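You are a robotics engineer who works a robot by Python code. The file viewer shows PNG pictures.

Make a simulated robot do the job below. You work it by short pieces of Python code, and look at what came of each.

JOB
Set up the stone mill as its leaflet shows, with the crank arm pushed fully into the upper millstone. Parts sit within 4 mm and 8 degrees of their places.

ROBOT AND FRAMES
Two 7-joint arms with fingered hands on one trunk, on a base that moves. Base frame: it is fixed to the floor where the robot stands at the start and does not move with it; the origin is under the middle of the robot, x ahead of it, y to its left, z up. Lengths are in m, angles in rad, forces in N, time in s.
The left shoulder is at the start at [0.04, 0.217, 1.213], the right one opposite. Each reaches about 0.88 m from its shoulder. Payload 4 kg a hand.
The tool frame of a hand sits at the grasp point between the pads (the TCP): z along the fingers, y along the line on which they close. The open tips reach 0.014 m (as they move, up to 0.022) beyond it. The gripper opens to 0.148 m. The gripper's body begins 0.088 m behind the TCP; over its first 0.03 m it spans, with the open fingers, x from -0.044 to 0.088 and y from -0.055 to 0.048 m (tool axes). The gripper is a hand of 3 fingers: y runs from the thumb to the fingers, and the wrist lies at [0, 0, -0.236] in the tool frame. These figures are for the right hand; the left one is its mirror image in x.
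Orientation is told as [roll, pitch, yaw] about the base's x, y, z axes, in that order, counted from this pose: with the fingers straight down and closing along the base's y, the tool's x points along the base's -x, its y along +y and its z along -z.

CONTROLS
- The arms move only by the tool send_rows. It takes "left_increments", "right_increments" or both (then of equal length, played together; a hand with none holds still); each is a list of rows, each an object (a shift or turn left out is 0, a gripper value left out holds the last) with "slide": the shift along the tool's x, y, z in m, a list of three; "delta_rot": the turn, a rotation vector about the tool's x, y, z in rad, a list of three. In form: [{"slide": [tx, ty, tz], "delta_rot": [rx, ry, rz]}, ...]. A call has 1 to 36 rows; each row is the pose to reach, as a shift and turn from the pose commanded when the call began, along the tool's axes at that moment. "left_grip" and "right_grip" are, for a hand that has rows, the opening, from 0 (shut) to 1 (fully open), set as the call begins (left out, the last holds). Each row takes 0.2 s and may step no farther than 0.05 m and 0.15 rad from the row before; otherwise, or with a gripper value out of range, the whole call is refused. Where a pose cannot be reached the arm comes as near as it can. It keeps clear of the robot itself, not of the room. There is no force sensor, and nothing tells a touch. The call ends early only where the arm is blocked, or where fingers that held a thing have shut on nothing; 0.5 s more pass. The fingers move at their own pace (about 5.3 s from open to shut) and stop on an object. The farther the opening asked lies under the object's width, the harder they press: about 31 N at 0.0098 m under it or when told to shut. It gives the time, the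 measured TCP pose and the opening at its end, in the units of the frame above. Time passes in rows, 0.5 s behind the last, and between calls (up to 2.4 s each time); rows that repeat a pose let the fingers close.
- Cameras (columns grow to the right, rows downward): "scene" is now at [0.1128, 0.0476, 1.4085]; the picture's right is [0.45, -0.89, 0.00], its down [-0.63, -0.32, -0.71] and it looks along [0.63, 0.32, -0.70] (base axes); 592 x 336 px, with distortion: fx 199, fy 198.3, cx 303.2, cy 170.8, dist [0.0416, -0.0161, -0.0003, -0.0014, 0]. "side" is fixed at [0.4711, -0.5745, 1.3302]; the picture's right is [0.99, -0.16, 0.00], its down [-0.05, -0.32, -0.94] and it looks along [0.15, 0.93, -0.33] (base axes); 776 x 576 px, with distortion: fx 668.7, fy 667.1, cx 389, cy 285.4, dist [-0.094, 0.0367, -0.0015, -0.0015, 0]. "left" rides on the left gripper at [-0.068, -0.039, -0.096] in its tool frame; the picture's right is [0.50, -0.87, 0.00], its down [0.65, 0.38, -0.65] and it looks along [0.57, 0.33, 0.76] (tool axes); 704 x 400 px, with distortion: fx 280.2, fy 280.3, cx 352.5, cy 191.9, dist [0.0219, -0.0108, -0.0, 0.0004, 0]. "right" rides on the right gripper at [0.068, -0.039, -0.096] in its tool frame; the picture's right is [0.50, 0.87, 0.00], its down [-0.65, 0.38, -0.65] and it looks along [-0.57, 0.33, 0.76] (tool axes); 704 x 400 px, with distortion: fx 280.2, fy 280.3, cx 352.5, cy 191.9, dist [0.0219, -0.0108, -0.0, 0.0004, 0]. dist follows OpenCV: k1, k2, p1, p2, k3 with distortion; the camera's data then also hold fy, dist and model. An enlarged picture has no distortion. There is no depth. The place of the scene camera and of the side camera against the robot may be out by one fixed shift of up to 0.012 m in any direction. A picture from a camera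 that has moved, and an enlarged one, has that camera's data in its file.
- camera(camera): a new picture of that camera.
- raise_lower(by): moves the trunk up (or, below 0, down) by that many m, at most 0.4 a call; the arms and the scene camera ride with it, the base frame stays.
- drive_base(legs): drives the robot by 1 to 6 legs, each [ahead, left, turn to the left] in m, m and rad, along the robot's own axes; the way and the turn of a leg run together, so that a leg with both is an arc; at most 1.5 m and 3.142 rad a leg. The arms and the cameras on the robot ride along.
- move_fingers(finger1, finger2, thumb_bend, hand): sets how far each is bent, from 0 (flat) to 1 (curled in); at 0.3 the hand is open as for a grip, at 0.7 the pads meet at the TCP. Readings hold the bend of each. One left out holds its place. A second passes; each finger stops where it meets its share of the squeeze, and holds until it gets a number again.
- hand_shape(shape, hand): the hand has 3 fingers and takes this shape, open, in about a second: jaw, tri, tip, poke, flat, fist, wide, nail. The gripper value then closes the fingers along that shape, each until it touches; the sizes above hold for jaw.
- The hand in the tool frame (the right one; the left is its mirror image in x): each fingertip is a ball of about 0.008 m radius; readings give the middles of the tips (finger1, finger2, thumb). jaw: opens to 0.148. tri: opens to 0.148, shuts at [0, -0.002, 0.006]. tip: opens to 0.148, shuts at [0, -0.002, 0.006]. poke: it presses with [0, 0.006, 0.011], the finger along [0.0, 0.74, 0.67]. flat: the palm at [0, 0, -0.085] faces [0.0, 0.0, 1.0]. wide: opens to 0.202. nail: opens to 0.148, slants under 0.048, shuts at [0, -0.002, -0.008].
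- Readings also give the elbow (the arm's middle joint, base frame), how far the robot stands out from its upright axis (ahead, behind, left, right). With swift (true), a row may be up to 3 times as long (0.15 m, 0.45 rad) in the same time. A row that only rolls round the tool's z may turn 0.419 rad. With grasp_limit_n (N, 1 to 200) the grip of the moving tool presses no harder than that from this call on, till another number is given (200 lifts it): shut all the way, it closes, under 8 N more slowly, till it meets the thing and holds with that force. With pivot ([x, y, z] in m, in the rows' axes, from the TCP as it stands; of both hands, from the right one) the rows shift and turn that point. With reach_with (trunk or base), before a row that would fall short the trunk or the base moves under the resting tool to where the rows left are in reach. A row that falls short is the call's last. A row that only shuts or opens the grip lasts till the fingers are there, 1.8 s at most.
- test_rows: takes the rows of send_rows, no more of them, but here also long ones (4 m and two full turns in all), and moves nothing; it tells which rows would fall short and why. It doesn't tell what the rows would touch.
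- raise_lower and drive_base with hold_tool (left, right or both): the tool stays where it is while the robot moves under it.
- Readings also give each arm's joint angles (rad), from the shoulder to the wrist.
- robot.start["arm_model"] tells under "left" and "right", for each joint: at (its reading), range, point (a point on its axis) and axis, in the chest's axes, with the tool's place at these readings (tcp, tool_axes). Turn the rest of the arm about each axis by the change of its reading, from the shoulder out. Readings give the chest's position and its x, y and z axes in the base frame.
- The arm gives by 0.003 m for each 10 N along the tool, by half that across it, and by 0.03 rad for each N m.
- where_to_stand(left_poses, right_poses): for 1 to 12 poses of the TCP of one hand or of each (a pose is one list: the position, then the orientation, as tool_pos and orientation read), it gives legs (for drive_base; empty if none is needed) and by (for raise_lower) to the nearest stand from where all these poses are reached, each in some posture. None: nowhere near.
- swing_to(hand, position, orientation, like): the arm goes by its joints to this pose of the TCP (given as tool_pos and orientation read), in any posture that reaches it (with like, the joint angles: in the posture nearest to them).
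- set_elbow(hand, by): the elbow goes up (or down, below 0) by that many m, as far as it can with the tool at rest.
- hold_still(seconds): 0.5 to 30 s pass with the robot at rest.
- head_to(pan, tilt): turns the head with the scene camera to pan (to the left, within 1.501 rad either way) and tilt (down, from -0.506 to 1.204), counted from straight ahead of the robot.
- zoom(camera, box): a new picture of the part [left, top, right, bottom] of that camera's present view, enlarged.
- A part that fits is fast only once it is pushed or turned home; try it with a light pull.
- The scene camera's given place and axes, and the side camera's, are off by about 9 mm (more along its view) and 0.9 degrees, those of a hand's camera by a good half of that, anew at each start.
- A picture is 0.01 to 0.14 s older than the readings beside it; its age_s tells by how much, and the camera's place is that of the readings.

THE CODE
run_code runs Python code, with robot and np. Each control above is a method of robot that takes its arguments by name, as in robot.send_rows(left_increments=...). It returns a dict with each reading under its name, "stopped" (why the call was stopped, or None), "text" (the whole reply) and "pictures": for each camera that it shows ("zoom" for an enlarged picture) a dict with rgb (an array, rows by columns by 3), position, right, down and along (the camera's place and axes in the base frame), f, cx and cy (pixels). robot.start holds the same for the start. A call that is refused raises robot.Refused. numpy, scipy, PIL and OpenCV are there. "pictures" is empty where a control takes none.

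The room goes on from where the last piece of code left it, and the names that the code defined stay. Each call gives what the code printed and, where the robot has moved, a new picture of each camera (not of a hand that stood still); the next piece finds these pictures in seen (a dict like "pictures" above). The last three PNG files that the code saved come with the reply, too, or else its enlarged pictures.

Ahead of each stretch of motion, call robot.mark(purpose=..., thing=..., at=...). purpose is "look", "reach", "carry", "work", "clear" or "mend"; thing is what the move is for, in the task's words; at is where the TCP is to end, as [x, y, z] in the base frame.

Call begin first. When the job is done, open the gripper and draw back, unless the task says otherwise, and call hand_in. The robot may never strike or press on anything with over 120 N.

Request:
begin()

```text
The code runs in /workdir/runs/start0.
time: 0.0
left_tool_pos: [0.2575, 0.3719, 1.1921]
left_orientation: [-0.001, 0.001, 0.002]
left_width: 0.1482
left_shape: jaw
left_bend: [0.3, 0.3, 0.3]
left_fingertips: [[-0.0705, 0.0413, 0.0057], [0.0711, 0.0408, 0.0056], [0.0, -0.0823, 0.0058]]
left_joint angles: [0.185, 2.025, 0.342, 2.248, -1.574, 2.047, -1.508]
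left_elbow: [0.0375, 0.5396, 1.3826]
right_tool_pos: [0.3126, 0.0241, 1.162]
right_orientation: [0.0, 0.002, -0.002]
right_width: 0.1482
right_shape: jaw
right_bend: [0.3, 0.3, 0.3]
right_fingertips: [[0.0711, 0.0408, 0.0058], [-0.0712, 0.0411, 0.0054], [0.0, -0.0824, 0.0055]]
right_joint angles: [2.025, 0.176, -1.401, 2.0, -1.698, 1.948, 2.806]
right_elbow: [0.3647, -0.2492, 1.3744]
trunk travel left (down, up): [-0.383, 0.122]
robot x, y, heading: [0.0014, 0.0006, 0.0]
stands out: [0.445, 0.276, 0.623, 0.314]
chest position: [0.0042, 0.0023, 1.2113]
chest axes: [[1.0, 0.0, -0.003], [0.0, 1.0, -0.0018], [0.003, 0.0018, 1.0]]
head pan, tilt: [0.471, 0.778]
at 0 s; pictures: scene, right, left, side
```

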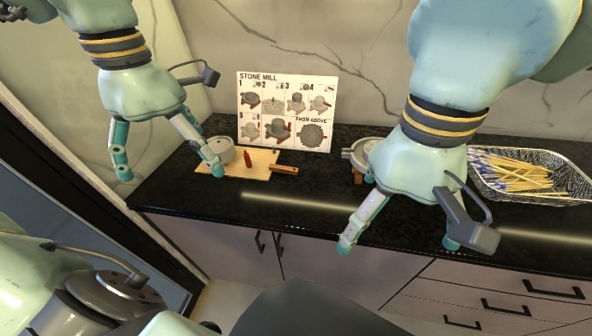

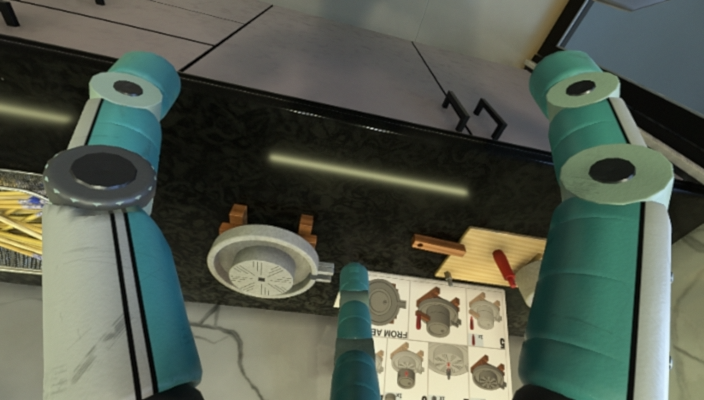

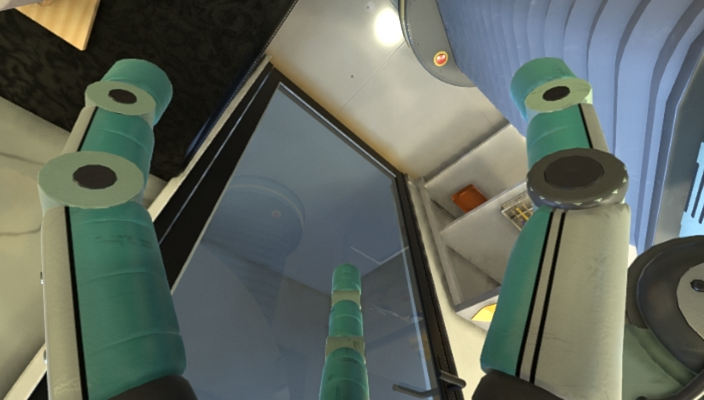

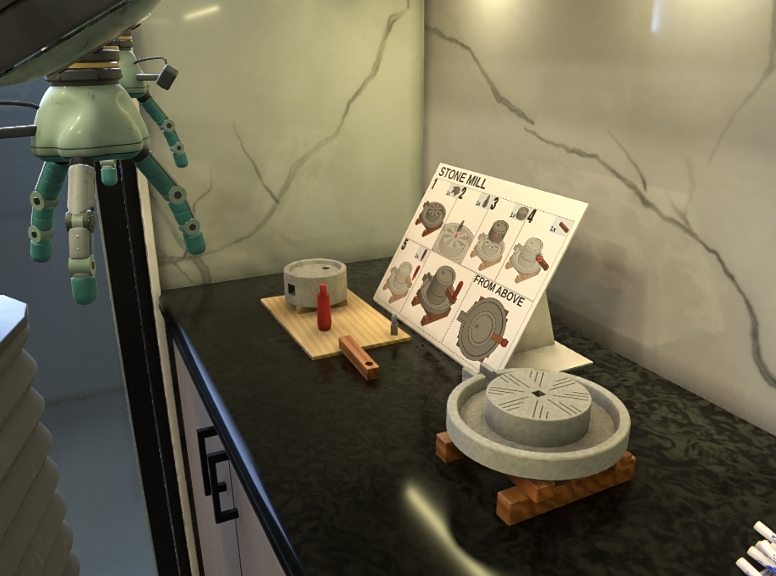

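```python
from PIL import Image
def Z(cam,box,name):
    r=robot.zoom(camera=cam,box=box)
    p=r['pictures']['zoom']
    Image.fromarray(p['rgb']).save(name)
    print(name,p['rgb'].shape,{k:v for k,v in p.items() if k!='rgb'})
    return p
z1=Z('scene',[230,65,345,160],'a.png')
z2=Z('side',[370,155,595,380],'b.png')
z3=Z('side',[250,240,430,390],'c.png')
print(robot.start.keys()); print(robot.start['arm_model'])
```

```text
a.png (335, 592, 3) {'position': array([0.1128, 0.0476, 1.4085]), 'right': array([ 4.54e-01, -8.91e-01,  2.00e-04]), 'down': array([-0.6273, -0.3198, -0.7101]), 'along': array([ 0.6327,  0.3223, -0.7041]), 'f': 706.5, 'cx': 350.8, 'cy': 372.8, 'age_s': 0.1}
b.png (577, 776, 3) {'position': array([ 0.4711, -0.5745,  1.3302]), 'right': array([ 0.9869, -0.1616,  0.    ]), 'down': array([-0.0531, -0.3241, -0.9445]), 'along': array([ 0.1527,  0.9321, -0.3284]), 'f': 1691.2, 'cx': 148.0, 'cy': 334.2, 'age_s': 0.112}
c.png (577, 776, 3) {'position': array([ 0.4711, -0.5745,  1.3302]), 'right': array([ 0.9869, -0.1616,  0.    ]), 'down': array([-0.0531, -0.3241, -0.9445]), 'along': array([ 0.1527,  0.9321, -0.3284]), 'f': 2552.9, 'cx': 576.1, 'cy': 173.9, 'age_s': 0.112}
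dict_keys(['stopped', 'text', 'time', 'left_tool_pos', 'left_orientation', 'left_width', 'left_shape', 'left_bend', 'left_fingertips', 'left_joint angles', 'left_elbow', 'right_tool_pos', 'right_orientation', 'right_width', 'right_shape', 'right_bend', 'right_fingertips', 'right_joint angles', 'right_elbow', 'trunk travel left (down, up)', 'robot x, y, heading', 'stands out', 'chest position', 'chest axes', 'head pan, tilt', 'pictures', 'arm_model'])
{'left': {'at': [0.18518, 2.02441, 0.34139, 2.24833, -1.57499, 2.04727, -1.50796], 'range': [[-1.15192, 2.96706], [-0.40143, 2.56563], [-2.56563, 2.56563], [0.03491, 2.51327], [-2.86234, 2.86234], [-2.86234, 2.86234], [-3.00197, 3.00197]], 'point': [[0.0363, 0.1442, 0.0012], [0.0363, 0.2144, 0.0013], [0.0273, 0.3128, 0.0487], [0.0325, 0.538, 0.1733], [0.1118, 0.4959, 0.2009], [0.2494, 0.3679, 0.2191], [0.2497, 0.368, 0.1641]], 'axis': [[0.0, -1.0, -0.0018], [0.9824, -0.0003, 0.187], [0.082, -0.8981, -0.4321], [0.4873, 0.4143, -0.7687], [-0.7287, 0.678, -0.0966], [0.0504, 0.8634, 0.502], [-0.0056, -0.0018, 1.0]], 'slides': [False, False, False, False, False, False, False], 'tcp': [0.2507, 0.3683, -0.0165], 'tool_axes': [[-1.0, -0.0014, -0.0056], [-0.0014, 1.0, 0.0018], [0.0056, 0.0018, -1.0]]}, 'right': {'at': [2.02528, 0.17628, -1.4015, 1.9998, -1.69768, 1.94814, 2.80631], 'range': [[-1.15192, 2.96706], [-0.40143, 2.56563], [-2.56563, 2.56563], [0.03491, 2.51327], [-2.86234, 2.86234], [-2.86234, 2.86234], [-3.00197, 3.00197]], 'point': [[0.0363, -0.1486, 0.0007], [0.0363, -0.2187, 0.0005], [0.1331, -0.238, 0.0482], [0.3613, -0.2539, 0.1662], [0.3603, -0.1617, 0.1834], [0.3048, 0.0188, 0.1886], [0.3051, 0.019, 0.1336]], 'axis': [[0.0, -1.0, -0.0018], [0.4418, 0.0016, -0.8971], [0.8832, -0.1762, 0.4346], [-0.462, -0.1674, 0.871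], [-0.294, 0.9554, 0.0277], [-0.8152, 0.2872, -0.503], [0.0045, 0.0031, -1.0]], 'slides': [False, False, False, False, False, False, False], 'tcp': [0.3059, 0.0195, -0.0471], 'tool_axes': [[-1.0, 0.0009, -0.0045], [0.0009, 1.0, 0.0031], [0.0045, 0.0031, -1.0]]}}
at 0 s; pictures: a.png, b.png, c.png
```

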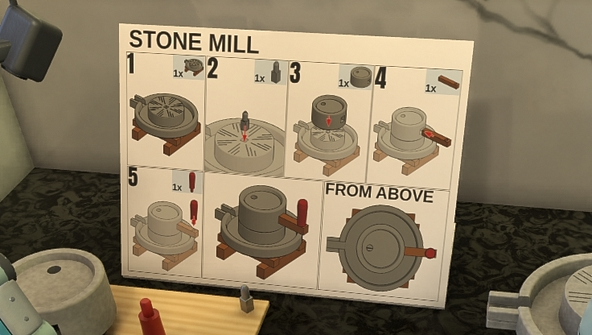

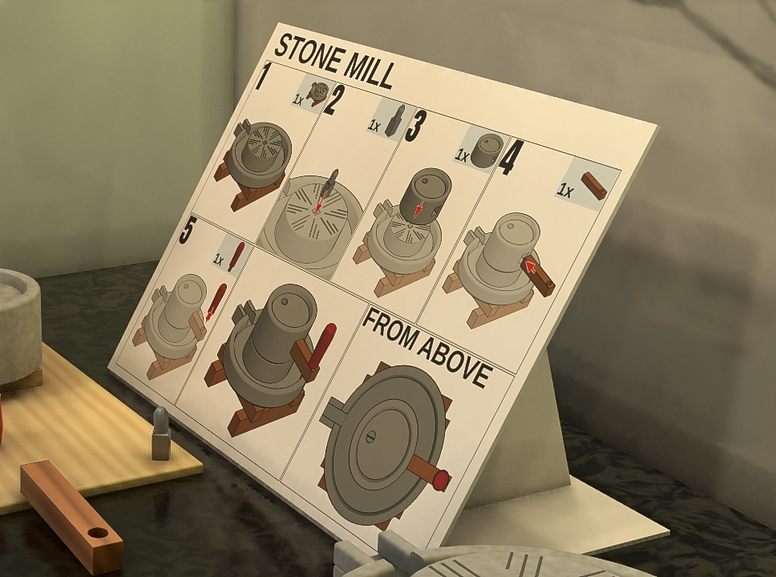

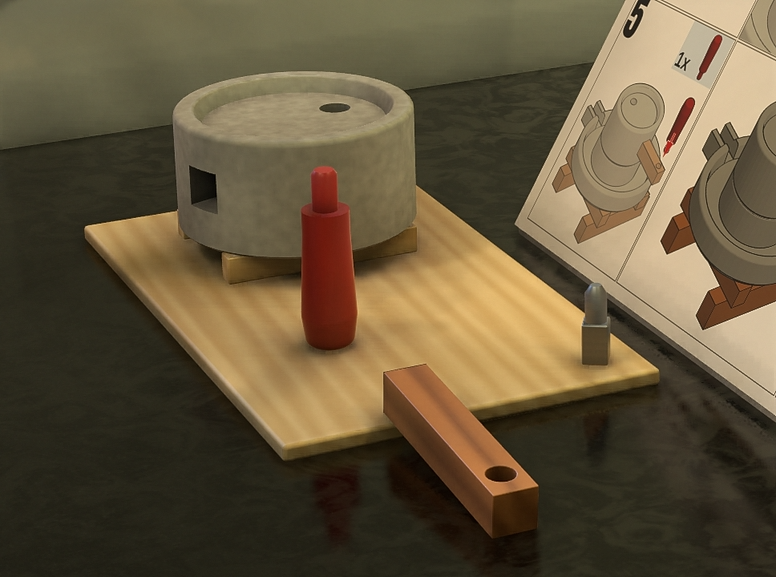

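```python
z1=Z('scene',[234,76,290,116],'a.png')
z2=Z('scene',[282,76,338,120],'b.png')
z3=Z('scene',[234,108,294,148],'c.png')
```

```text
a.png (335, 592, 3) {'position': array([0.1128, 0.0476, 1.4085]), 'right': array([ 4.54e-01, -8.91e-01,  2.00e-04]), 'down': array([-0.6273, -0.3198, -0.7101]), 'along': array([ 0.6327,  0.3223, -0.7041]), 'f': 1674.5, 'cx': 639.1, 'cy': 792.9, 'age_s': 0.1}
b.png (335, 592, 3) {'position': array([0.1128, 0.0476, 1.4085]), 'right': array([ 4.54e-01, -8.91e-01,  2.00e-04]), 'down': array([-0.6273, -0.3198, -0.7101]), 'along': array([ 0.6327,  0.3223, -0.7041]), 'f': 1529.7, 'cx': 243.6, 'cy': 725.0, 'age_s': 0.1}
c.png (335, 592, 3) {'position': array([0.1128, 0.0476, 1.4085]), 'right': array([ 4.54e-01, -8.91e-01,  2.00e-04]), 'down': array([-0.6273, -0.3198, -0.7101]), 'along': array([ 0.6327,  0.3223, -0.7041]), 'f': 1663.8, 'cx': 621.6, 'cy': 524.7, 'age_s': 0.1}
at 0 s; pictures: a.png, b.png, c.png
```

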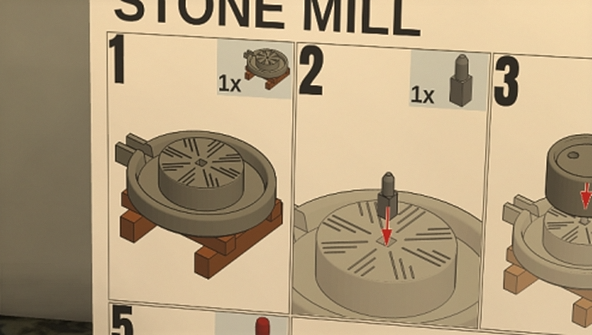

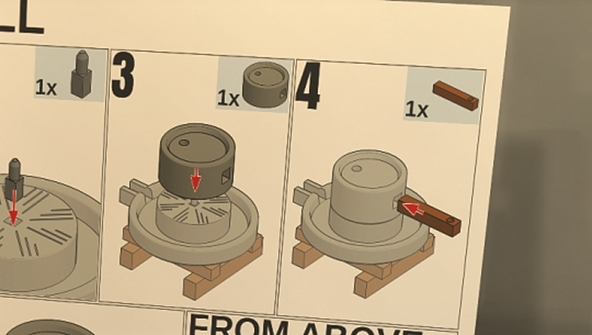

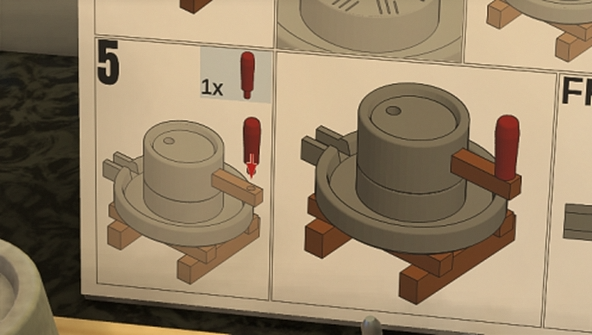

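```python
z1=Z('scene',[284,112,340,156],'a.png')
z2=Z('side',[420,350,650,530],'b.png')
z3=Z('side',[375,230,485,330],'c.png')
```

```text
a.png (335, 592, 3) {'position': array([0.1128, 0.0476, 1.4085]), 'right': array([ 4.54e-01, -8.91e-01,  2.00e-04]), 'down': array([-0.6273, -0.3198, -0.7101]), 'along': array([ 0.6327,  0.3223, -0.7041]), 'f': 1514.8, 'cx': 228.8, 'cy': 447.1, 'age_s': 0.1}
b.png (577, 776, 3) {'position': array([ 0.4711, -0.5745,  1.3302]), 'right': array([ 0.9869, -0.1616,  0.    ]), 'down': array([-0.0531, -0.3241, -0.9445]), 'along': array([ 0.1527,  0.9321, -0.3284]), 'f': 2057.6, 'cx': -73.2, 'cy': -199.6, 'age_s': 0.112}
c.png (577, 776, 3) {'position': array([ 0.4711, -0.5745,  1.3302]), 'right': array([ 0.9869, -0.1616,  0.    ]), 'down': array([-0.0531, -0.3241, -0.9445]), 'along': array([ 0.1527,  0.9321, -0.3284]), 'f': 3841.3, 'cx': 151.4, 'cy': 319.6, 'age_s': 0.112}
at 0 s; pictures: a.png, b.png, c.png
```

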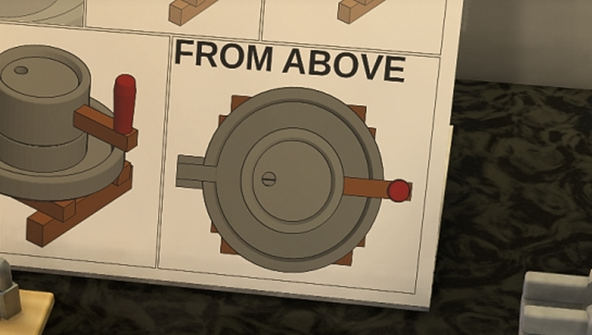

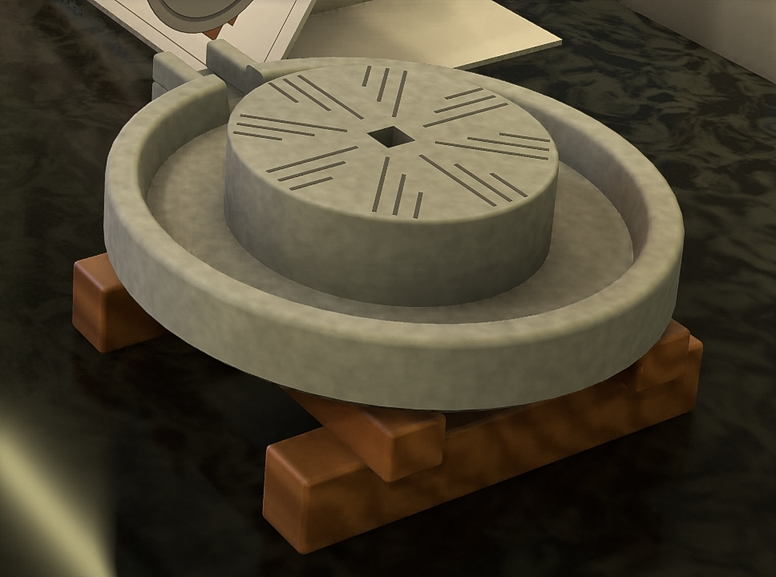

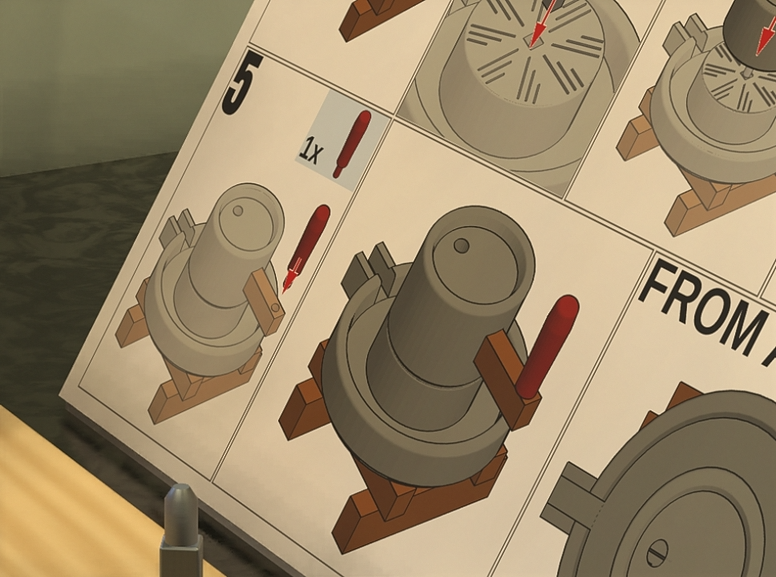

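```python
import cv2, pickle
from scipy.spatial.transform import Rotation as Rot
PICS={}
def Z(cam,box,name):
    r=robot.zoom(camera=cam,box=box)
    p=r['pictures']['zoom']; p['cam']=cam
    PICS[name]=p
    Image.fromarray(p['rgb']).save(name+'.png')
    print(name,p['rgb'].shape,p['f'],p['cx'],p['cy'])
    return p
print({k:v for k,v in robot.start['pictures']['right'].items() if k!='rgb'})
Z('scene',[190,128,305,188],'sc_parts')
Z('right',[400,215,555,305],'r_parts')
Z('right',[195,195,345,305],'r_mill')
```

```text
{'position': array([ 0.2457, -0.0153,  1.259 ]), 'right': array([-0.5   ,  0.8661, -0.0016]), 'down': array([0.6559, 0.3799, 0.6522]), 'along': array([ 0.5654,  0.325 , -0.758 ]), 'f': 280.2, 'cx': 352.5, 'cy': 191.9, 'fy': 280.3, 'dist': array([ 0.0219, -0.0108, -0.    ,  0.0004,  0.    ]), 'model': 'radial', 'age_s': 0.118}
sc_parts (335, 592, 3) 1038.9 582.5 234.0
r_parts (397, 704, 3) 1239.4 -196.3 -101.3
r_mill (397, 704, 3) 1014.4 649.1 -11.2
at 0 s; pictures: sc_parts.png, r_parts.png, r_mill.png
```

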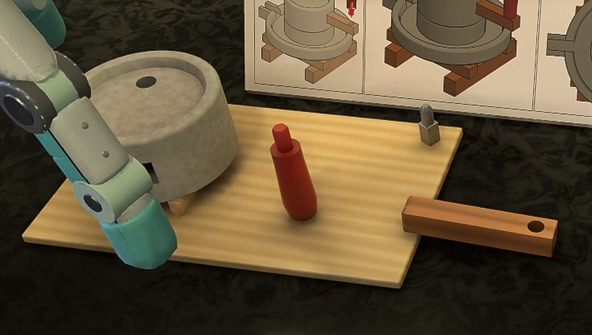

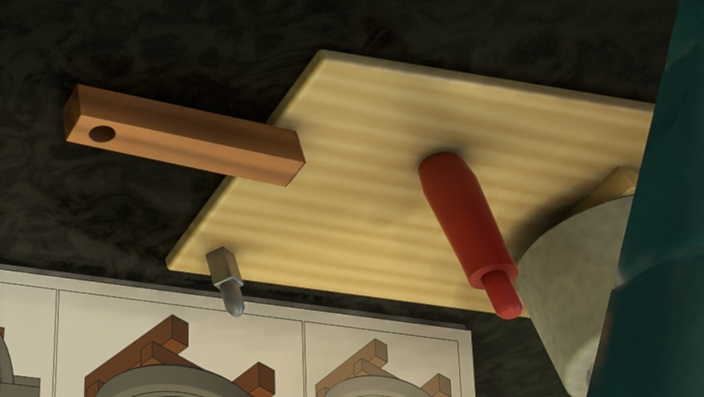

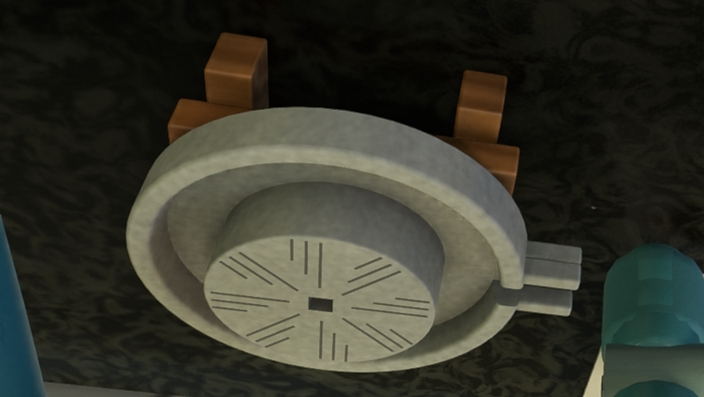

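```python
Z('side',[250,240,430,390],'s_parts')
Z('side',[420,350,650,530],'s_mill')
Z('side',[305,290,434,386],'s_arm')
Z('side',[258,245,387,341],'s_stone')
Z('side',[475,350,604,446],'s_hole')
```

```text
s_parts (577, 776, 3) 2552.9 576.1 173.9
s_mill (577, 776, 3) 2057.6 -73.2 -199.6
s_arm (577, 776, 3) 3993.7 504.7 -27.6
s_stone (577, 776, 3) 3997.2 786.6 242.4
s_hole (577, 776, 3) 3904.2 -502.7 -379.3
at 0 s; pictures: s_arm.png, s_stone.png, s_hole.png
```

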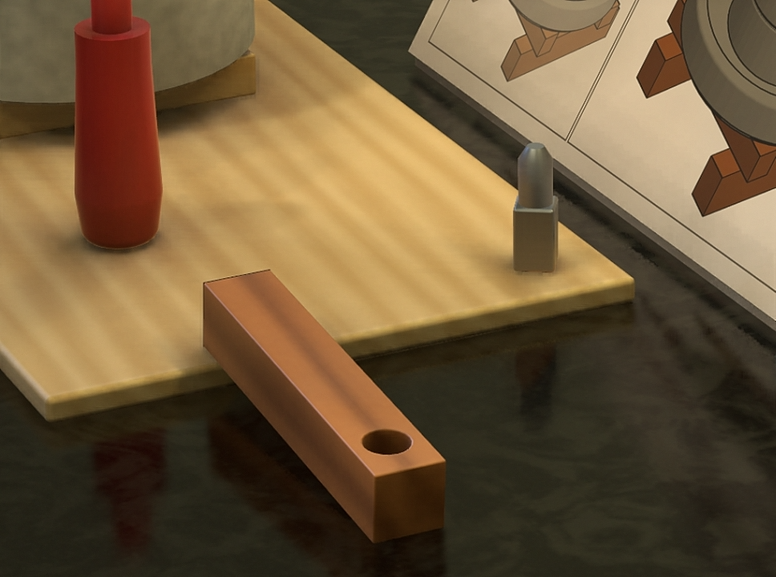

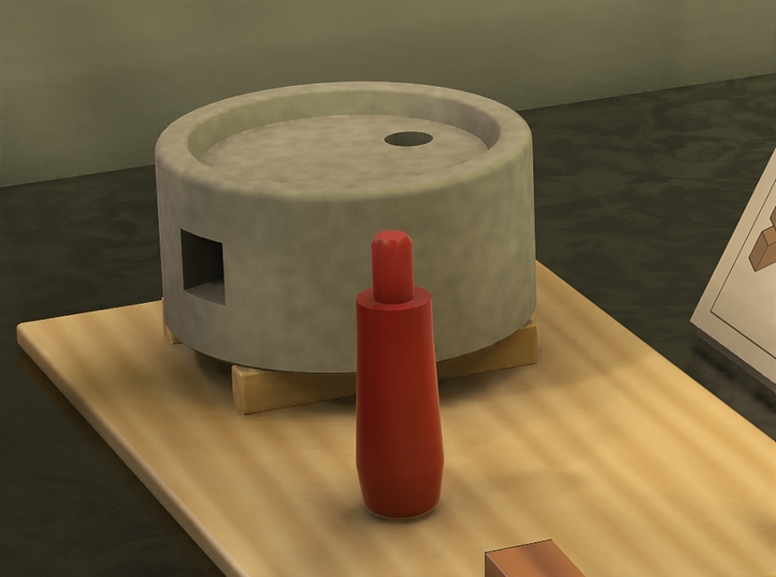

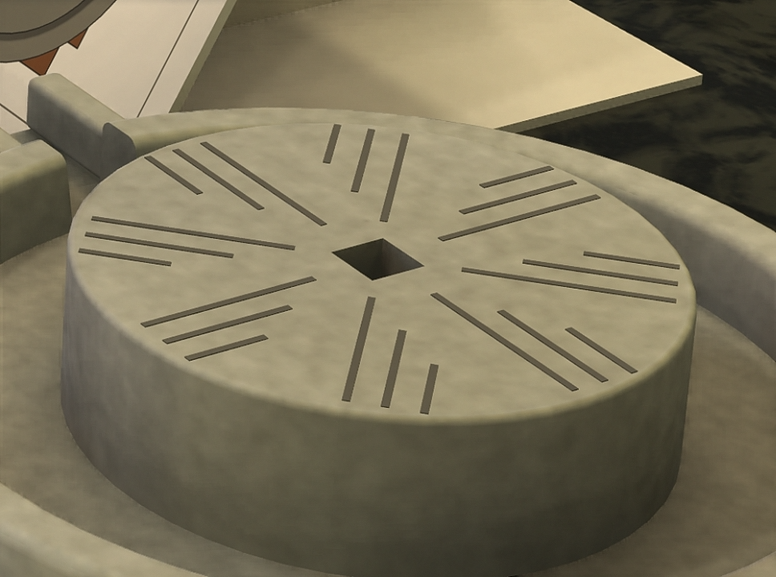

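```python
np.set_printoptions(precision=4,suppress=True,linewidth=150)
def ray(p,uv):
    if isinstance(p,str): p=PICS[p]
    u,v=uv
    if 'dist' in p and p.get('dist') is not None:
        K=np.array([[p['f'],0,p['cx']],[0,p['fy'],p['cy']],[0,0,1]])
        x,y=cv2.undistortPoints(np.array([[[u,v]]],float),K,np.array(p['dist']))[0,0]
    else:
        x=(u-p['cx'])/p['f']; y=(v-p['cy'])/p['f']
    d=np.array(p['right'])*x+np.array(p['down'])*y+np.array(p['along'])
    return np.array(p['position']),d/np.linalg.norm(d)
def tri(obs):
    A=np.zeros((3,3));b=np.zeros(3);rs=[ray(p,uv) for p,uv in obs]
    for o,d in rs:
        M=np.eye(3)-np.outer(d,d);A+=M;b+=M@o
    X=np.linalg.solve(A,b)
    return X,[round(float(np.linalg.norm(np.cross(X-o,d)))*1000,1) for o,d in rs]
def onz(p,uv,z):
    o,d=ray(p,uv);return o+d*(z-o[2])/d[2]
OBS={
'arm_hole':[('s_arm',(386.5,442)),('sc_parts',(536,226.5)),('r_parts',(102,133.5))],
'arm_tipA':[('s_arm',(204,282.5)),('sc_parts',(402,213)),('r_parts',(305,162))],
'arm_tipB':[('s_arm',(270,270)),('sc_parts',(409,196)),('r_parts',(286,186))],
'arm_endA':[('s_arm',(375,476)),('sc_parts',(555,237)),('r_parts',(80,115))],
'arm_endB':[('s_arm',(446,461)),('sc_parts',(558,219)),('r_parts',(66,141))],
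'arm_endAb':[('s_arm',(373,542)),('sc_parts',(551,256)),('r_parts',(78,84))],
'pin_top':[('s_arm',(535,144)),('sc_parts',(426,104)),('r_parts',(237,314))],
'h_top':[('s_stone',(391,234)),('sc_parts',(280,128)),('r_parts',(510,312))],
'board1':[('s_arm',(49,403)),('sc_parts',(401,283)),('r_parts',(322,55))],
'board2':[('s_arm',(634,279)),('sc_parts',(462,128)),('r_parts',(167,268))],
'board3':[('s_stone',(17,325)),('sc_parts',(23,236))],
'feed':[('s_stone',(408.5,138.5)),('sc_parts',(146,82.5))],
'hole':[('s_hole',(377.5,259)),('r_mill',(320.5,304.5))],
'hole1':[('s_hole',(331,252)),('r_mill',(333,298))],
'hole2':[('s_hole',(382,238.5)),('r_mill',(332,312))],
'hole3':[('s_hole',(424,266)),('r_mill',(308,310))],
'hole4':[('s_hole',(372,280)),('r_mill',(309,297))],
'foot1':[('s_mill',(303,555)),('r_mill',(221,32))],
'foot2':[('s_mill',(102,353)),('r_mill',(465,69))],
}
for k,o in OBS.items(): print(k,*tri(o))
```

```text
arm_hole [0.5832 0.332  0.884 ] [6.8, 10.0, 8.9]
arm_tipA [0.5448 0.4214 0.8918] [7.4, 9.8, 8.7]
arm_tipB [0.5634 0.4278 0.8912] [7.5, 10.1, 8.7]
arm_endA [0.5782 0.3142 0.8842] [6.3, 9.6, 9.4]
arm_endB [0.5972 0.3216 0.8831] [6.3, 9.6, 9.1]
arm_endAb [0.5778 0.3174 0.8641] [6.6, 9.8, 9.0]
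pin_top [0.6434 0.4634 0.9087] [7.5, 9.9, 9.1]
h_top [0.5262 0.501  0.9562] [8.3, 10.1, 8.4]
board1 [0.5003 0.3956 0.8715] [7.7, 9.6, 9.1]
board2 [0.6698 0.45   0.8708] [7.6, 10.2, 9.1]
board3 [0.4155 0.6652 0.8727] [8.4, 8.4]
feed [0.5435 0.6425 0.936 ] [8.6, 8.6]
hole [0.7526 0.0734 0.9582] [0.8, 0.8]
hole1 [0.7444 0.0775 0.9578] [1.2, 1.2]
hole2 [0.7566 0.0811 0.9582] [0.9, 0.9]
hole3 [0.7606 0.0691 0.9584] [0.7, 0.7]
hole4 [0.7486 0.0658 0.9581] [0.7, 0.7]
foot1 [ 0.6891 -0.0282  0.8585] [1.3, 1.3]
foot2 [0.6502 0.098  0.8578] [1.7, 1.7]
at 0 s; pictures: none, as the robot has not moved
```

```python
Z('side',[0,60,260,320],'s_hand')
Z('scene',[320,150,510,265],'sc_rhand')
Z('scene',[85,55,245,190],'sc_lhand')
P0=robot.start['pictures']
for k in P0: PICS['0_'+k]=dict(P0[k],cam=k)
for uv in [(127,203),(300,231),(450,255),(590,277)]: print(onz('0_scene',uv,0.86))
for uv in [(160,292),(165,315),(305,572)]: print(onz('0_side',uv,0.86))
for uv in [(393,257),(776,418)]: print(onz('0_side',uv,0.86))
print(onz('s_arm',(409,55),0.865))
```

```text
s_hand (577, 776, 3) 1432.7 883.6 499.9
sc_rhand (335, 592, 3) 580.7 -23.8 60.8
sc_lhand (335, 592, 3) 498.5 632.7 286.5
[0.2077 0.7462 0.86  ]
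[0.3729 0.1907 0.86  ]
[ 0.4969 -0.203   0.86  ]
[ 0.5943 -0.5247  0.86  ]
[0.2083 0.7953 0.86  ]
[0.2387 0.658  0.86  ]
[ 0.4732 -0.061   0.86  ]
[0.7336 0.9672 0.86  ]
[1.1303 0.1157 0.86  ]
[0.6422 0.668  0.865 ]
at 0 s; pictures: s_hand.png, sc_rhand.png, sc_lhand.png
```

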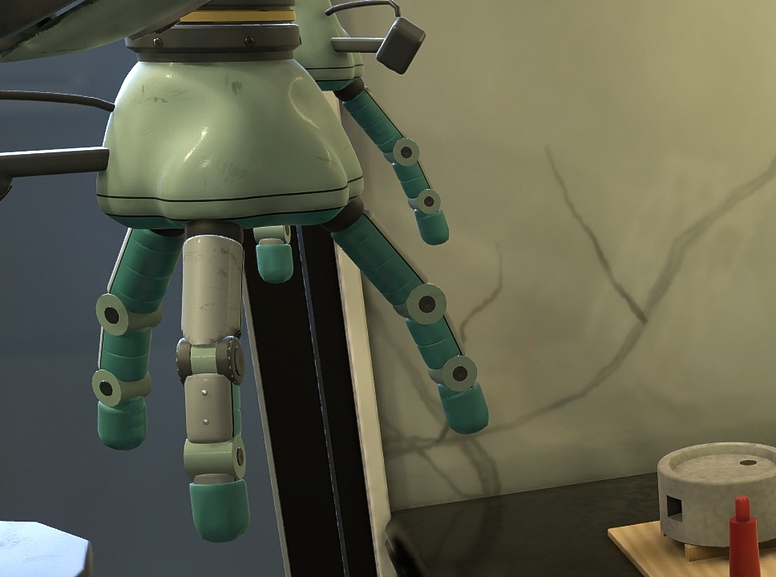

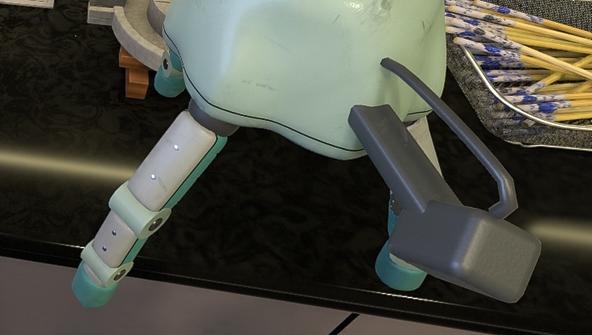

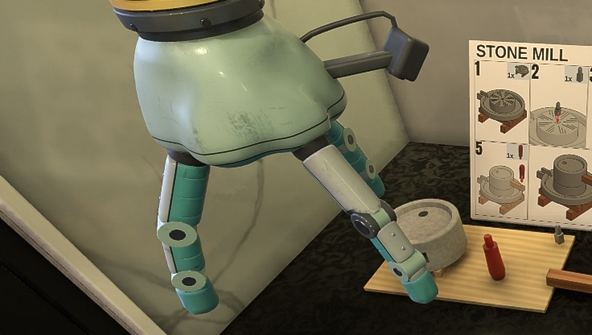

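```python
from scipy.optimize import least_squares
AM=robot.start['arm_model']
R0=np.diag([-1.,1,-1])
def ori2R(o): return Rot.from_euler('xyz',o).as_matrix()@R0
def R2ori(R): return Rot.from_matrix(R@R0).as_euler('xyz')
def rv(v): return cv2.Rodrigues(np.array(v,float))[0]
def fk(h,q,full=False):
    m=AM[h];R=np.eye(3);t=np.zeros(3);pts=[]
    for i in range(7):
        p=np.array(m['point'][i]);a=np.array(m['axis'][i]);a=a/np.linalg.norm(a)
        pts.append(R@p+t)
        Ri=rv(a*(q[i]-m['at'][i]));ti=p-Ri@p
        t=R@ti+t;R=R@Ri
    P=R@np.array(m['tcp'])+t;RR=R@np.array(m['tool_axes']).T
    return (P,RR,pts) if full else (P,RR)
for h in ['left','right']:
    m=AM[h];p=np.array(m['point'])
    print(h,np.linalg.norm(p[3]-p[1]),np.linalg.norm(p[5]-p[3]))
    for e in [0.035,0.2,0.4,0.6,0.8]:
        q=list(m['at']);q[3]=e
        _,_,pts=fk(h,q,True);print(e,np.linalg.norm(pts[5]-pts[1]))
def sh(r): print(r['text'])
sh(robot.where_to_stand(left_poses=[[0.643,0.463,0.9,0,0,0],[0.52,0.63,0.91,0,0,0]]))
sh(robot.where_to_stand(left_poses=[[0.643,0.463,0.9,0,0,0],[0.52,0.63,0.91,0,0,0],[0.7526,0.0734,0.98,0,0,0]]))
sh(robot.where_to_stand(right_poses=[[0.7526,0.0734,0.98,0,0,0]]))
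print(robot.start['text'])
```

```text
left 0.3664906547239643 0.2794230842289162
0.035 0.6440154049083946
0.2 0.6459054735069267
0.4 0.6424142100678927
0.6 0.6326236567862389
0.8 0.6166373107529004
right 0.36649765347134217 0.27939094473515064
0.035 0.6439874446451469
0.2 0.6458805173436536
0.4 0.6423932212011446
0.6 0.6326069547771362
0.8 0.6166251751699643
legs: [[0.075, 0.075, 0.0], [0.0, 0.0, -0.262]]
by: 0.0
legs: [[0.15, 0.0, 0.0], [0.0, 0.0, -0.262]]
by: 0.0
legs: [[0.15, 0.0, 0.0], [0.0, 0.0, 0.524]]
by: 0.0
time: 0.0
left_tool_pos: [0.2575, 0.3719, 1.1921]
left_orientation: [-0.001, 0.001, 0.002]
left_width: 0.1482
left_shape: jaw
left_bend: [0.3, 0.3, 0.3]
left_fingertips: [[-0.0705, 0.0413, 0.0057], [0.0711, 0.0408, 0.0056], [0.0, -0.0823, 0.0058]]
left_joint angles: [0.185, 2.025, 0.342, 2.248, -1.574, 2.047, -1.508]
left_elbow: [0.0375, 0.5396, 1.3826]
right_tool_pos: [0.3126, 0.0241, 1.162]
right_orientation: [0.0, 0.002, -0.002]
right_width: 0.1482
right_shape: jaw
right_bend: [0.3, 0.3, 0.3]
right_fingertips: [[0.0711, 0.0408, 0.0058], [-0.0712, 0.0411, 0.0054], [0.0, -0.0824, 0.0055]]
right_joint angles: [2.025, 0.176, -1.401, 2.0, -1.698, 1.948, 2.806]
right_elbow: [0.3647, -0.2492, 1.3744]
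trunk travel left (down, up): [-0.383, 0.122]
robot x, y, heading: [0.0014, 0.0006, 0.0]
stands out: [0.445, 0.276, 0.623, 0.314]
chest position: [0.0042, 0.0023, 1.2113]
chest axes: [[1.0, 0.0, -0.003], [0.0, 1.0, -0.0018], [0.003, 0.0018, 1.0]]
head pan, tilt: [0.471, 0.778]
at 0 s; pictures: scene, side
```

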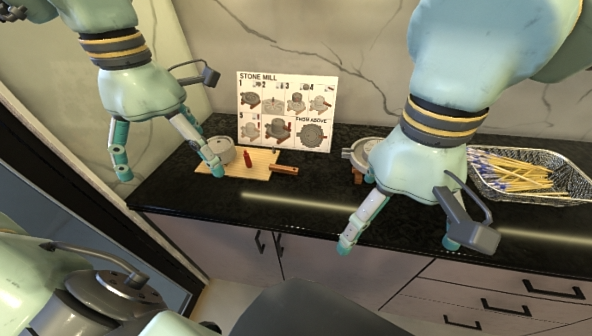

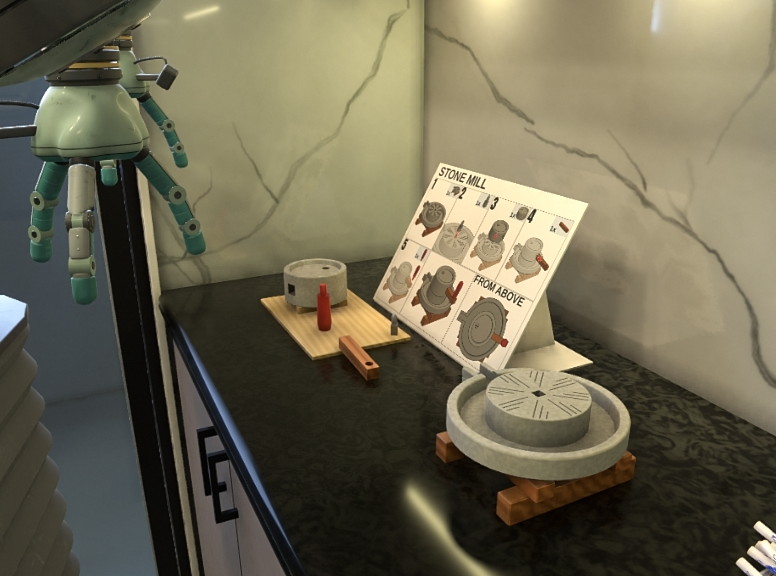

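```python
Z('left',[340,0,704,207],'l_base')
Z('scene',[180,200,480,336],'sc_col')
Z('side',[0,270,400,576],'s_col')
for z in [0.1,0.2,0.3,0.4]:
    print(z,[onz('0_left',uv,z)[:2] for uv in [(399,2),(405,40),(425,68),(450,84),(478,89)]])
for z in [1.0,1.05,1.1,1.15]:
    print(z,[onz('0_scene',uv,z)[:2] for uv in [(228,335),(262,289),(295,278),(400,335)]],[onz('0_side',uv,z)[:2] for uv in [(28,305),(0,295),(0,340)]])
print(tri([('0_side',(199,432)),('0_scene',(257,237)),('0_right',(478,105))]))
print(tri([('0_side',(209,455)),('0_scene',(274,238)),('0_right',(447,97))]))
```

```text
l_base (397, 704, 3) 537.8 27.1 367.8
sc_col (335, 592, 3) 399.8 243.3 -22.8
s_col (577, 776, 3) 1206.1 743.0 27.9
0.1 [array([0.1161, 0.2622]), array([-0.0056,  0.2903]), array([-0.1403,  0.2597]), array([-0.2537,  0.1914]), array([-0.3338,  0.0953])]
0.2 [array([0.1337, 0.2683]), array([0.0222, 0.294 ]), array([-0.1011,  0.266 ]), array([-0.205 ,  0.2035]), array([-0.2783,  0.1155])]
0.3 [array([0.1513, 0.2744]), array([0.0501, 0.2978]), array([-0.0619,  0.2723]), array([-0.1562,  0.2156]), array([-0.2228,  0.1356])]
0.4 [array([0.1689, 0.2805]), array([0.078 , 0.3015]), array([-0.0227,  0.2786]), array([-0.1074,  0.2276]), array([-0.1673,  0.1558])]
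1.0 [array([0.0993, 0.1727]), array([0.1752, 0.1626]), array([0.2178, 0.1181]), array([ 0.2217, -0.0679])] [array([0.1068, 0.3603]), array([0.0496, 0.4113]), array([0.1139, 0.2349])]
1.05 [array([0.101 , 0.1573]), array([0.1676, 0.1485]), array([0.205 , 0.1095]), array([ 0.2084, -0.0538])] [array([0.1619, 0.2188]), array([0.1134, 0.262 ]), array([0.168 , 0.1124])]
1.1 [array([0.1026, 0.142 ]), array([0.1599, 0.1344]), array([0.1921, 0.1009]), array([ 0.195 , -0.0396])] [array([0.2171, 0.0772]), array([0.1773, 0.1127]), array([ 0.2221, -0.0102])]
1.15 [array([0.1043, 0.1267]), array([0.1523, 0.1204]), array([0.1793, 0.0922]), array([ 0.1817, -0.0255])] [array([ 0.2723, -0.0643]), array([ 0.2411, -0.0365]), array([ 0.2762, -0.1328])]
(array([0.3224, 0.3036, 0.7955]), [14.7, 17.6, 28.3])
(array([0.3418, 0.2504, 0.7913]), [12.4, 21.1, 30.6])
at 0 s; pictures: l_base.png, sc_col.png, s_col.png
```

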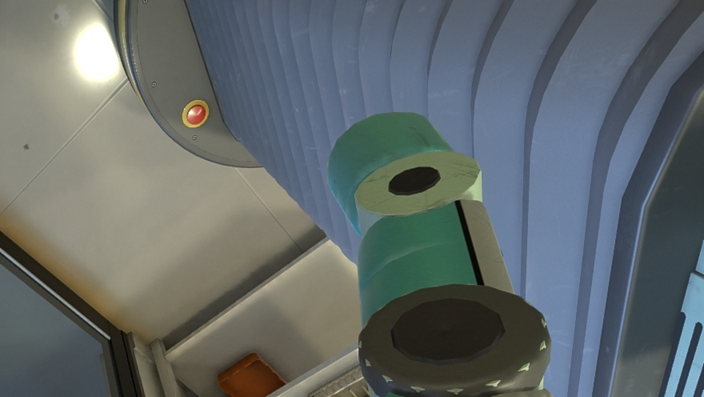

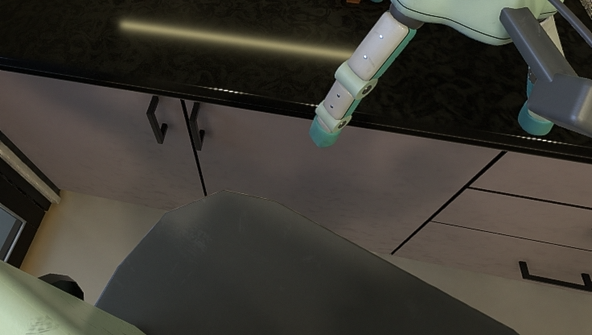

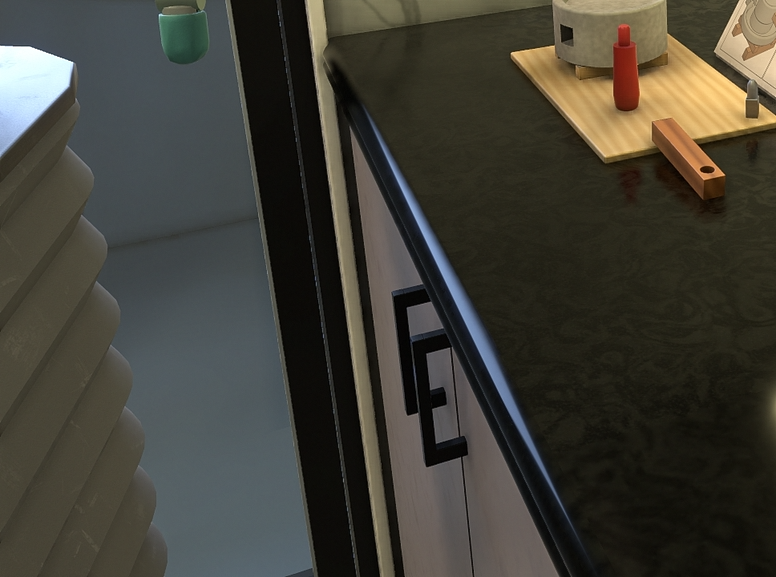

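```python
def disc(pic,uv,rad=40):
    p=PICS[pic];g=p['rgb'].astype(float).mean(2);g=cv2.GaussianBlur(g,(0,0),0.8)
    u,v=map(int,uv);c=np.median(g[v-1:v+2,u-1:u+2])
    m=(g<c+18).astype(np.uint8);M=np.zeros_like(m);cv2.circle(M,(u,v),rad,1,-1);m*=M
    n,l=cv2.connectedComponents(m);ys,xs=np.nonzero(l==l[v,u]);return round(xs.mean(),1),round(ys.mean(),1),len(xs)
for pic,l in [('0_right',[(127,87),(104,170),(580,87),(612,170)]),('0_left',[(122,95),(95,177),(555,93),(574,172)])]:
    print(pic,[disc(pic,uv) for uv in l])
print([disc('s_hand',uv,14) for uv in [(111,315),(106,388),(427,304),(460,374),(406,152),(428,201)]])
print([disc('sc_lhand',uv,12) for uv in [(177,235),(188,281)]])
Z('right',[330,255,520,400],'r_leaf')
Z('scene',[230,65,345,160],'sc_leaf')
Z('side',[370,155,595,380],'s_leaf')
```

```text
0_right [(np.float64(127.8), np.float64(87.5), 250), (np.float64(103.8), np.float64(169.0), 1755), (np.float64(579.7), np.float64(87.2), 247), (np.float64(611.2), np.float64(169.9), 796)]
0_left [(np.float64(122.5), np.float64(95.9), 255), (np.float64(94.7), np.float64(176.2), 763), (np.float64(555.8), np.float64(93.0), 237), (np.float64(569.1), np.float64(170.0), 2494)]
[(np.float64(111.3), np.float64(315.0), 162), (np.float64(105.6), np.float64(388.2), 121), (np.float64(426.5), np.float64(303.9), 219), (np.float64(459.6), np.float64(373.3), 168), (np.float64(405.9), np.float64(152.1), 94), (np.float64(428.5), np.float64(201.3), 72)]
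[(np.float64(177.0), np.float64(234.5), 111), (np.float64(188.5), np.float64(281.0), 71)]
r_leaf (397, 704, 3) 774.2 153.4 -173.0
sc_leaf (335, 592, 3) 706.5 350.8 372.8
s_leaf (577, 776, 3) 1691.2 148.0 334.2
at 0 s; pictures: r_leaf.png, sc_leaf.png, s_leaf.png
```

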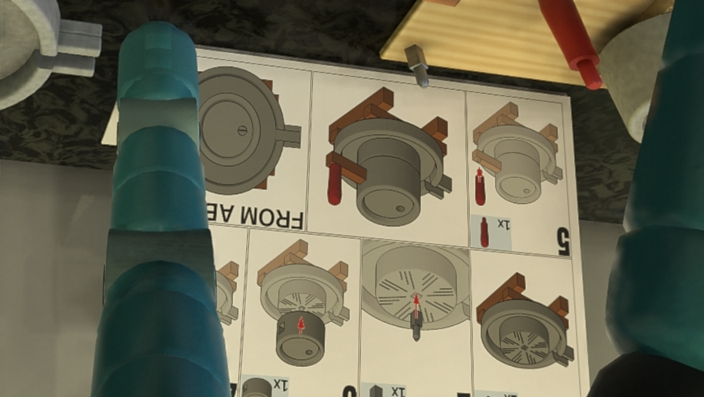

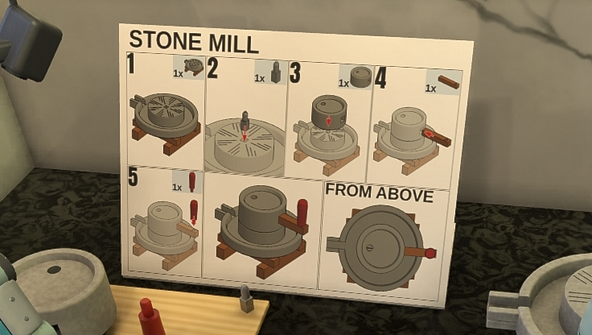

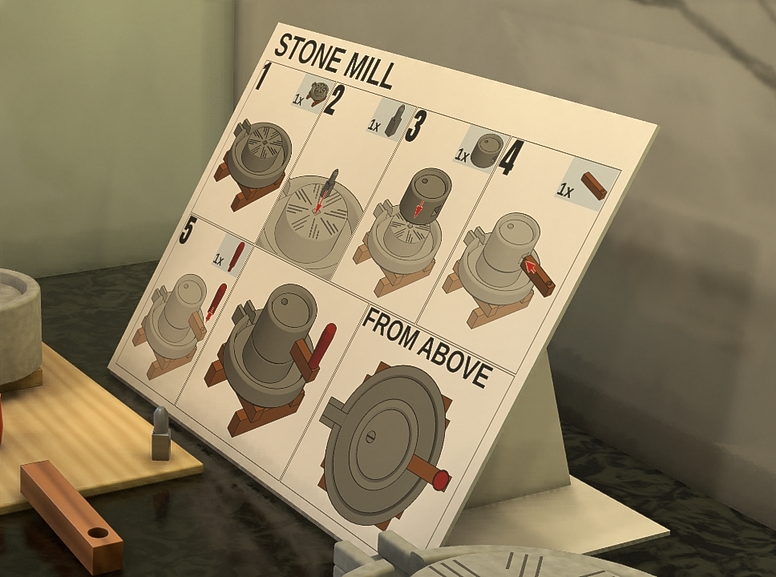

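```python
CAMS=['side','scene','right','left']
CAL={c:np.zeros(6) for c in CAMS}
def campose(p,cal=None):
    if isinstance(p,str): p=PICS[p]
    c=(cal or CAL)[p['cam']]
    if '_R' not in p:
        U,_,Vt=np.linalg.svd(np.array([p['right'],p['down'],p['along']]).T);p['_R']=U@Vt
    R=p['_R'];return np.array(p['position'])+R@c[:3],R@rv(c[3:])
def proj(p,X,cal=None):
    if isinstance(p,str): p=PICS[p]
    o,R=campose(p,cal);Y=(np.atleast_2d(X)-o)@R;x=Y[:,0]/Y[:,2];y=Y[:,1]/Y[:,2]
    if p.get('dist') is not None:
        k1,k2,p1,p2,k3=p['dist'];r2=x*x+y*y;s=1+k1*r2+k2*r2*r2
        x,y=x*s+2*p1*x*y+p2*(r2+2*x*x),y*s+p1*(r2+2*y*y)+2*p2*x*y
    out=np.c_[p['f']*x+p['cx'],p.get('fy',p['f'])*y+p['cy']]
    return out[0] if np.ndim(X)==1 else out
def ray(p,uv):
    if isinstance(p,str): p=PICS[p]
    u,v=uv
    if p.get('dist') is not None:
        K=np.array([[p['f'],0,p['cx']],[0,p['fy'],p['cy']],[0,0,1]])
        x,y=cv2.undistortPoints(np.array([[[u,v]]],float),K,np.array(p['dist']))[0,0]
    else:
        x=(u-p['cx'])/p['f']; y=(v-p['cy'])/p['f']
    o,R=campose(p);d=R@np.array([x,y,1]);return o,d/np.linalg.norm(d)
def pose(r,h): return np.array(r[h+'_tool_pos']),ori2R(r[h+'_orientation'])
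S0=robot.start
OBS.update({
'lf_bl':[('s_leaf',(108,369)),('sc_leaf',(121,276)),('r_leaf',(570,96))],
'lf_tl':[('s_leaf',(278,23)),('sc_leaf',(119,24))],
'lf_tr':[('s_leaf',(657,124)),('sc_leaf',(474,41))],
'lf_a':[('s_leaf',(370.5,437)),('sc_leaf',(369.5,248)),('r_leaf',(242.5,130.5))],
'lf_b':[('s_leaf',(284,302)),('sc_leaf',(257,199)),('r_leaf',(400.5,209))],
'lf_c':[('s_leaf',(256,245)),('sc_leaf',(204.5,170.5)),('r_leaf',(470,248))],
'lf_d':[('s_leaf',(366,302)),('sc_leaf',(323.5,180)),('r_leaf',(305,233))],
})
# hand features: (pic,uv,reading,hand,azimuth,joint,sigma_px)
HF=[('0_right',(127.8,87.5),S0,'right',-90,1,.4),('0_right',(104,170),S0,'right',-90,0,1),('0_right',(579.7,87.2),S0,'right',30,1,.4),('0_right',(611.2,169.9),S0,'right',30,0,.4),
('0_left',(122.5,95.9),S0,'left',150,1,.4),('0_left',(94.7,176.2),S0,'left',150,0,.4),('0_left',(555.8,93.0),S0,'left',-90,1,.4),('0_left',(574,172),S0,'left',-90,0,1),
('s_hand',(111.3,315),S0,'right',30,0,1),('s_hand',(105.6,388.2),S0,'right',30,1,1),('s_hand',(426.5,303.9),S0,'right',150,0,1),('s_hand',(459.6,373.3),S0,'right',150,1,1),
('s_hand',(405.9,152.1),S0,'left',150,0,1),('s_hand',(428.5,201.3),S0,'left',150,1,1),
('sc_lhand',(177,234.5),S0,'left',30,0,1),('sc_lhand',(188.5,281),S0,'left',30,1,1),
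('sc_rhand',(156,223),S0,'right',30,0,1.5),('sc_rhand',(121,273),S0,'right',30,1,1.5),
('s_hand',(221,519),S0,'right',-90,2,3),('s_hand',(122,428),S0,'right',30,2,3),('s_hand',(466,413),S0,'right',150,2,3),('s_hand',(275,269),S0,'left',-90,2,2),('s_hand',(433,232),S0,'left',150,2,2),
('sc_rhand',(92,288),S0,'right',30,2,3),('sc_lhand',(199,300),S0,'left',30,2,3),('sc_lhand',(421,288),S0,'left',-90,2,3),
('0_right',(354,279),S0,'right',150,2,2),('0_left',(346,280),S0,'left',30,2,2)]
HF=[h for h in HF if not(h[4]==-90 and h[5]==0)]
def sig(pic):
    p=PICS[pic];return np.hypot(0.8,p['f']*(0.0003 if p['cam']=='side' else 0.001))
def BA(verbose=True):
    keys=list(OBS);X0=np.array([tri(OBS[k])[0] for k in keys])
    x0=np.r_[np.concatenate([CAL[c] for c in CAMS]),[0.064,-0.045,0.01,0.077,-0.015,0.01],X0.ravel()]
    def res(x,show=False):
        cal={c:x[6*i:6*i+6] for i,c in enumerate(CAMS)};J=x[24:30].reshape(2,3);X=dict(zip(keys,x[30:].reshape(-1,3)));r=[]
        for c in CAMS:
            s=(0.008,0.01) if c in('side','scene') else (0.003,0.006)
            r+=list(cal[c][:3]/s[0])+list(cal[c][3:]/s[1])
        for k in keys:
            for pic,uv in OBS[k]:
                e=(proj(pic,X[k],cal)-uv);r+=list(e/sig(pic))
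                if show and np.abs(e/sig(pic)).max()>2: print(k,pic,e)
        for pic,uv,rd,h,az,j,s in HF:
            P,R=pose(rd,h);a=np.radians(az);er=np.array([np.cos(a),np.sin(a),0]);et=np.array([-np.sin(a),np.cos(a),0])
            if j==2: W=P+R@(er*0.0822+[0,0,0.0057])
            else:
                C=P+R@(er*J[j,0]+[0,0,J[j,1]]);sg=np.sign((np.array(PICS[pic]['position'])-C)@(R@et));W=C+sg*J[j,2]*(R@et)
            e=proj(pic,W,cal)-uv;r+=list(e/max(s,0.8))
            if show and np.abs(e/s).max()>2: print('HF',pic,az,j,e)
        for a,b in LEVEL: r.append((X[a][2]-X[b][2])/0.0005)
        return np.array(r)
    o=least_squares(res,x0,loss='soft_l1',x_scale=0.01)
    for i,c in enumerate(CAMS): CAL[c]=o.x[6*i:6*i+6]
    res(o.x,verbose)
    sd=np.sqrt(np.diag(np.linalg.inv(o.jac.T@o.jac)))
    for i,c in enumerate(CAMS): print(c,CAL[c],sd[6*i:6*i+6])
    print('joints',o.x[24:30],'cost',o.cost)
    return dict(zip(keys,o.x[30:].reshape(-1,3))),dict(zip(keys,sd[30:].reshape(-1,3)))
LEVEL=[('board1','board2'),('board1','board3'),('foot1','foot2'),('lf_tl','lf_tr')]
PT,SD=BA()
for k in PT: print(k,PT[k],SD[k])
```

```text
side [-0.0041  0.0001  0.0071 -0.0008 -0.002   0.0051] [0.0018 0.001  0.0037 0.0015 0.0015 0.002 ]
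scene [-0.0056 -0.0101 -0.0009  0.0001 -0.0138  0.0115] [0.0016 0.001  0.0011 0.0023 0.0038 0.0016]
right [ 0.0003 -0.0005  0.0039 -0.001   0.0013  0.0046] [0.0004 0.0005 0.0008 0.002  0.0026 0.0013]
left [ 0.0044 -0.0004 -0.001   0.0022  0.0022  0.0067] [0.0008 0.0007 0.0009 0.0056 0.0057 0.0029]
joints [ 0.066  -0.0469  0.0093  0.0775 -0.0152  0.0086] cost 19.642463277773103
arm_hole [0.5844 0.3444 0.8814] [0.0018 0.0022 0.0022]
arm_tipA [0.5466 0.4359 0.8889] [0.0016 0.0027 0.0022]
arm_tipB [0.5653 0.4421 0.8885] [0.0017 0.0029 0.0023]
arm_endA [0.5791 0.3265 0.8812] [0.0017 0.0022 0.0022]
arm_endB [0.5981 0.3336 0.8804] [0.0018 0.0022 0.0022]
arm_endAb [0.5787 0.3298 0.8611] [0.0018 0.0022 0.0023]
pin_top [0.6454 0.4774 0.9064] [0.0021 0.0031 0.0023]
h_top [0.5288 0.5171 0.9541] [0.0015 0.0031 0.002 ]
board1 [0.5019 0.4103 0.8683] [0.0014 0.0026 0.0023]
board2 [0.6718 0.4639 0.8683] [0.0023 0.003  0.0024]
board3 [0.4147 0.696  0.8684] [0.0013 0.0041 0.0023]
feed [0.5441 0.6674 0.9349] [0.0017 0.0042 0.0022]
hole [0.7442 0.0726 0.9597] [0.0026 0.0013 0.0018]
hole1 [0.7363 0.0768 0.9596] [0.0025 0.0013 0.0018]
hole2 [0.7481 0.0802 0.9598] [0.0026 0.0013 0.0018]
hole3 [0.752  0.0684 0.9598] [0.0026 0.0013 0.0018]
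hole4 [0.7402 0.0651 0.9596] [0.0025 0.0013 0.0018]
foot1 [ 0.6817 -0.0267  0.8613] [0.0023 0.0014 0.0022]
foot2 [0.6432 0.0974 0.8613] [0.002  0.0013 0.0022]
lf_bl [0.6358 0.6682 0.8645] [0.0023 0.0049 0.0028]
lf_tl [0.7771 0.7084 1.1249] [0.0029 0.0047 0.0017]
lf_tr [0.8998 0.3094 1.125 ] [0.0036 0.0027 0.0017]
lf_a [0.759  0.369  0.9208] [0.0028 0.0027 0.0023]
lf_b [0.7378 0.5129 0.9641] [0.0028 0.0044 0.0024]
lf_c [0.7336 0.5831 0.9851] [0.0027 0.0042 0.0022]
lf_d [0.7732 0.4355 0.9871] [0.0029 0.0033 0.0021]
at 0 s; pictures: none, as the robot has not moved
```

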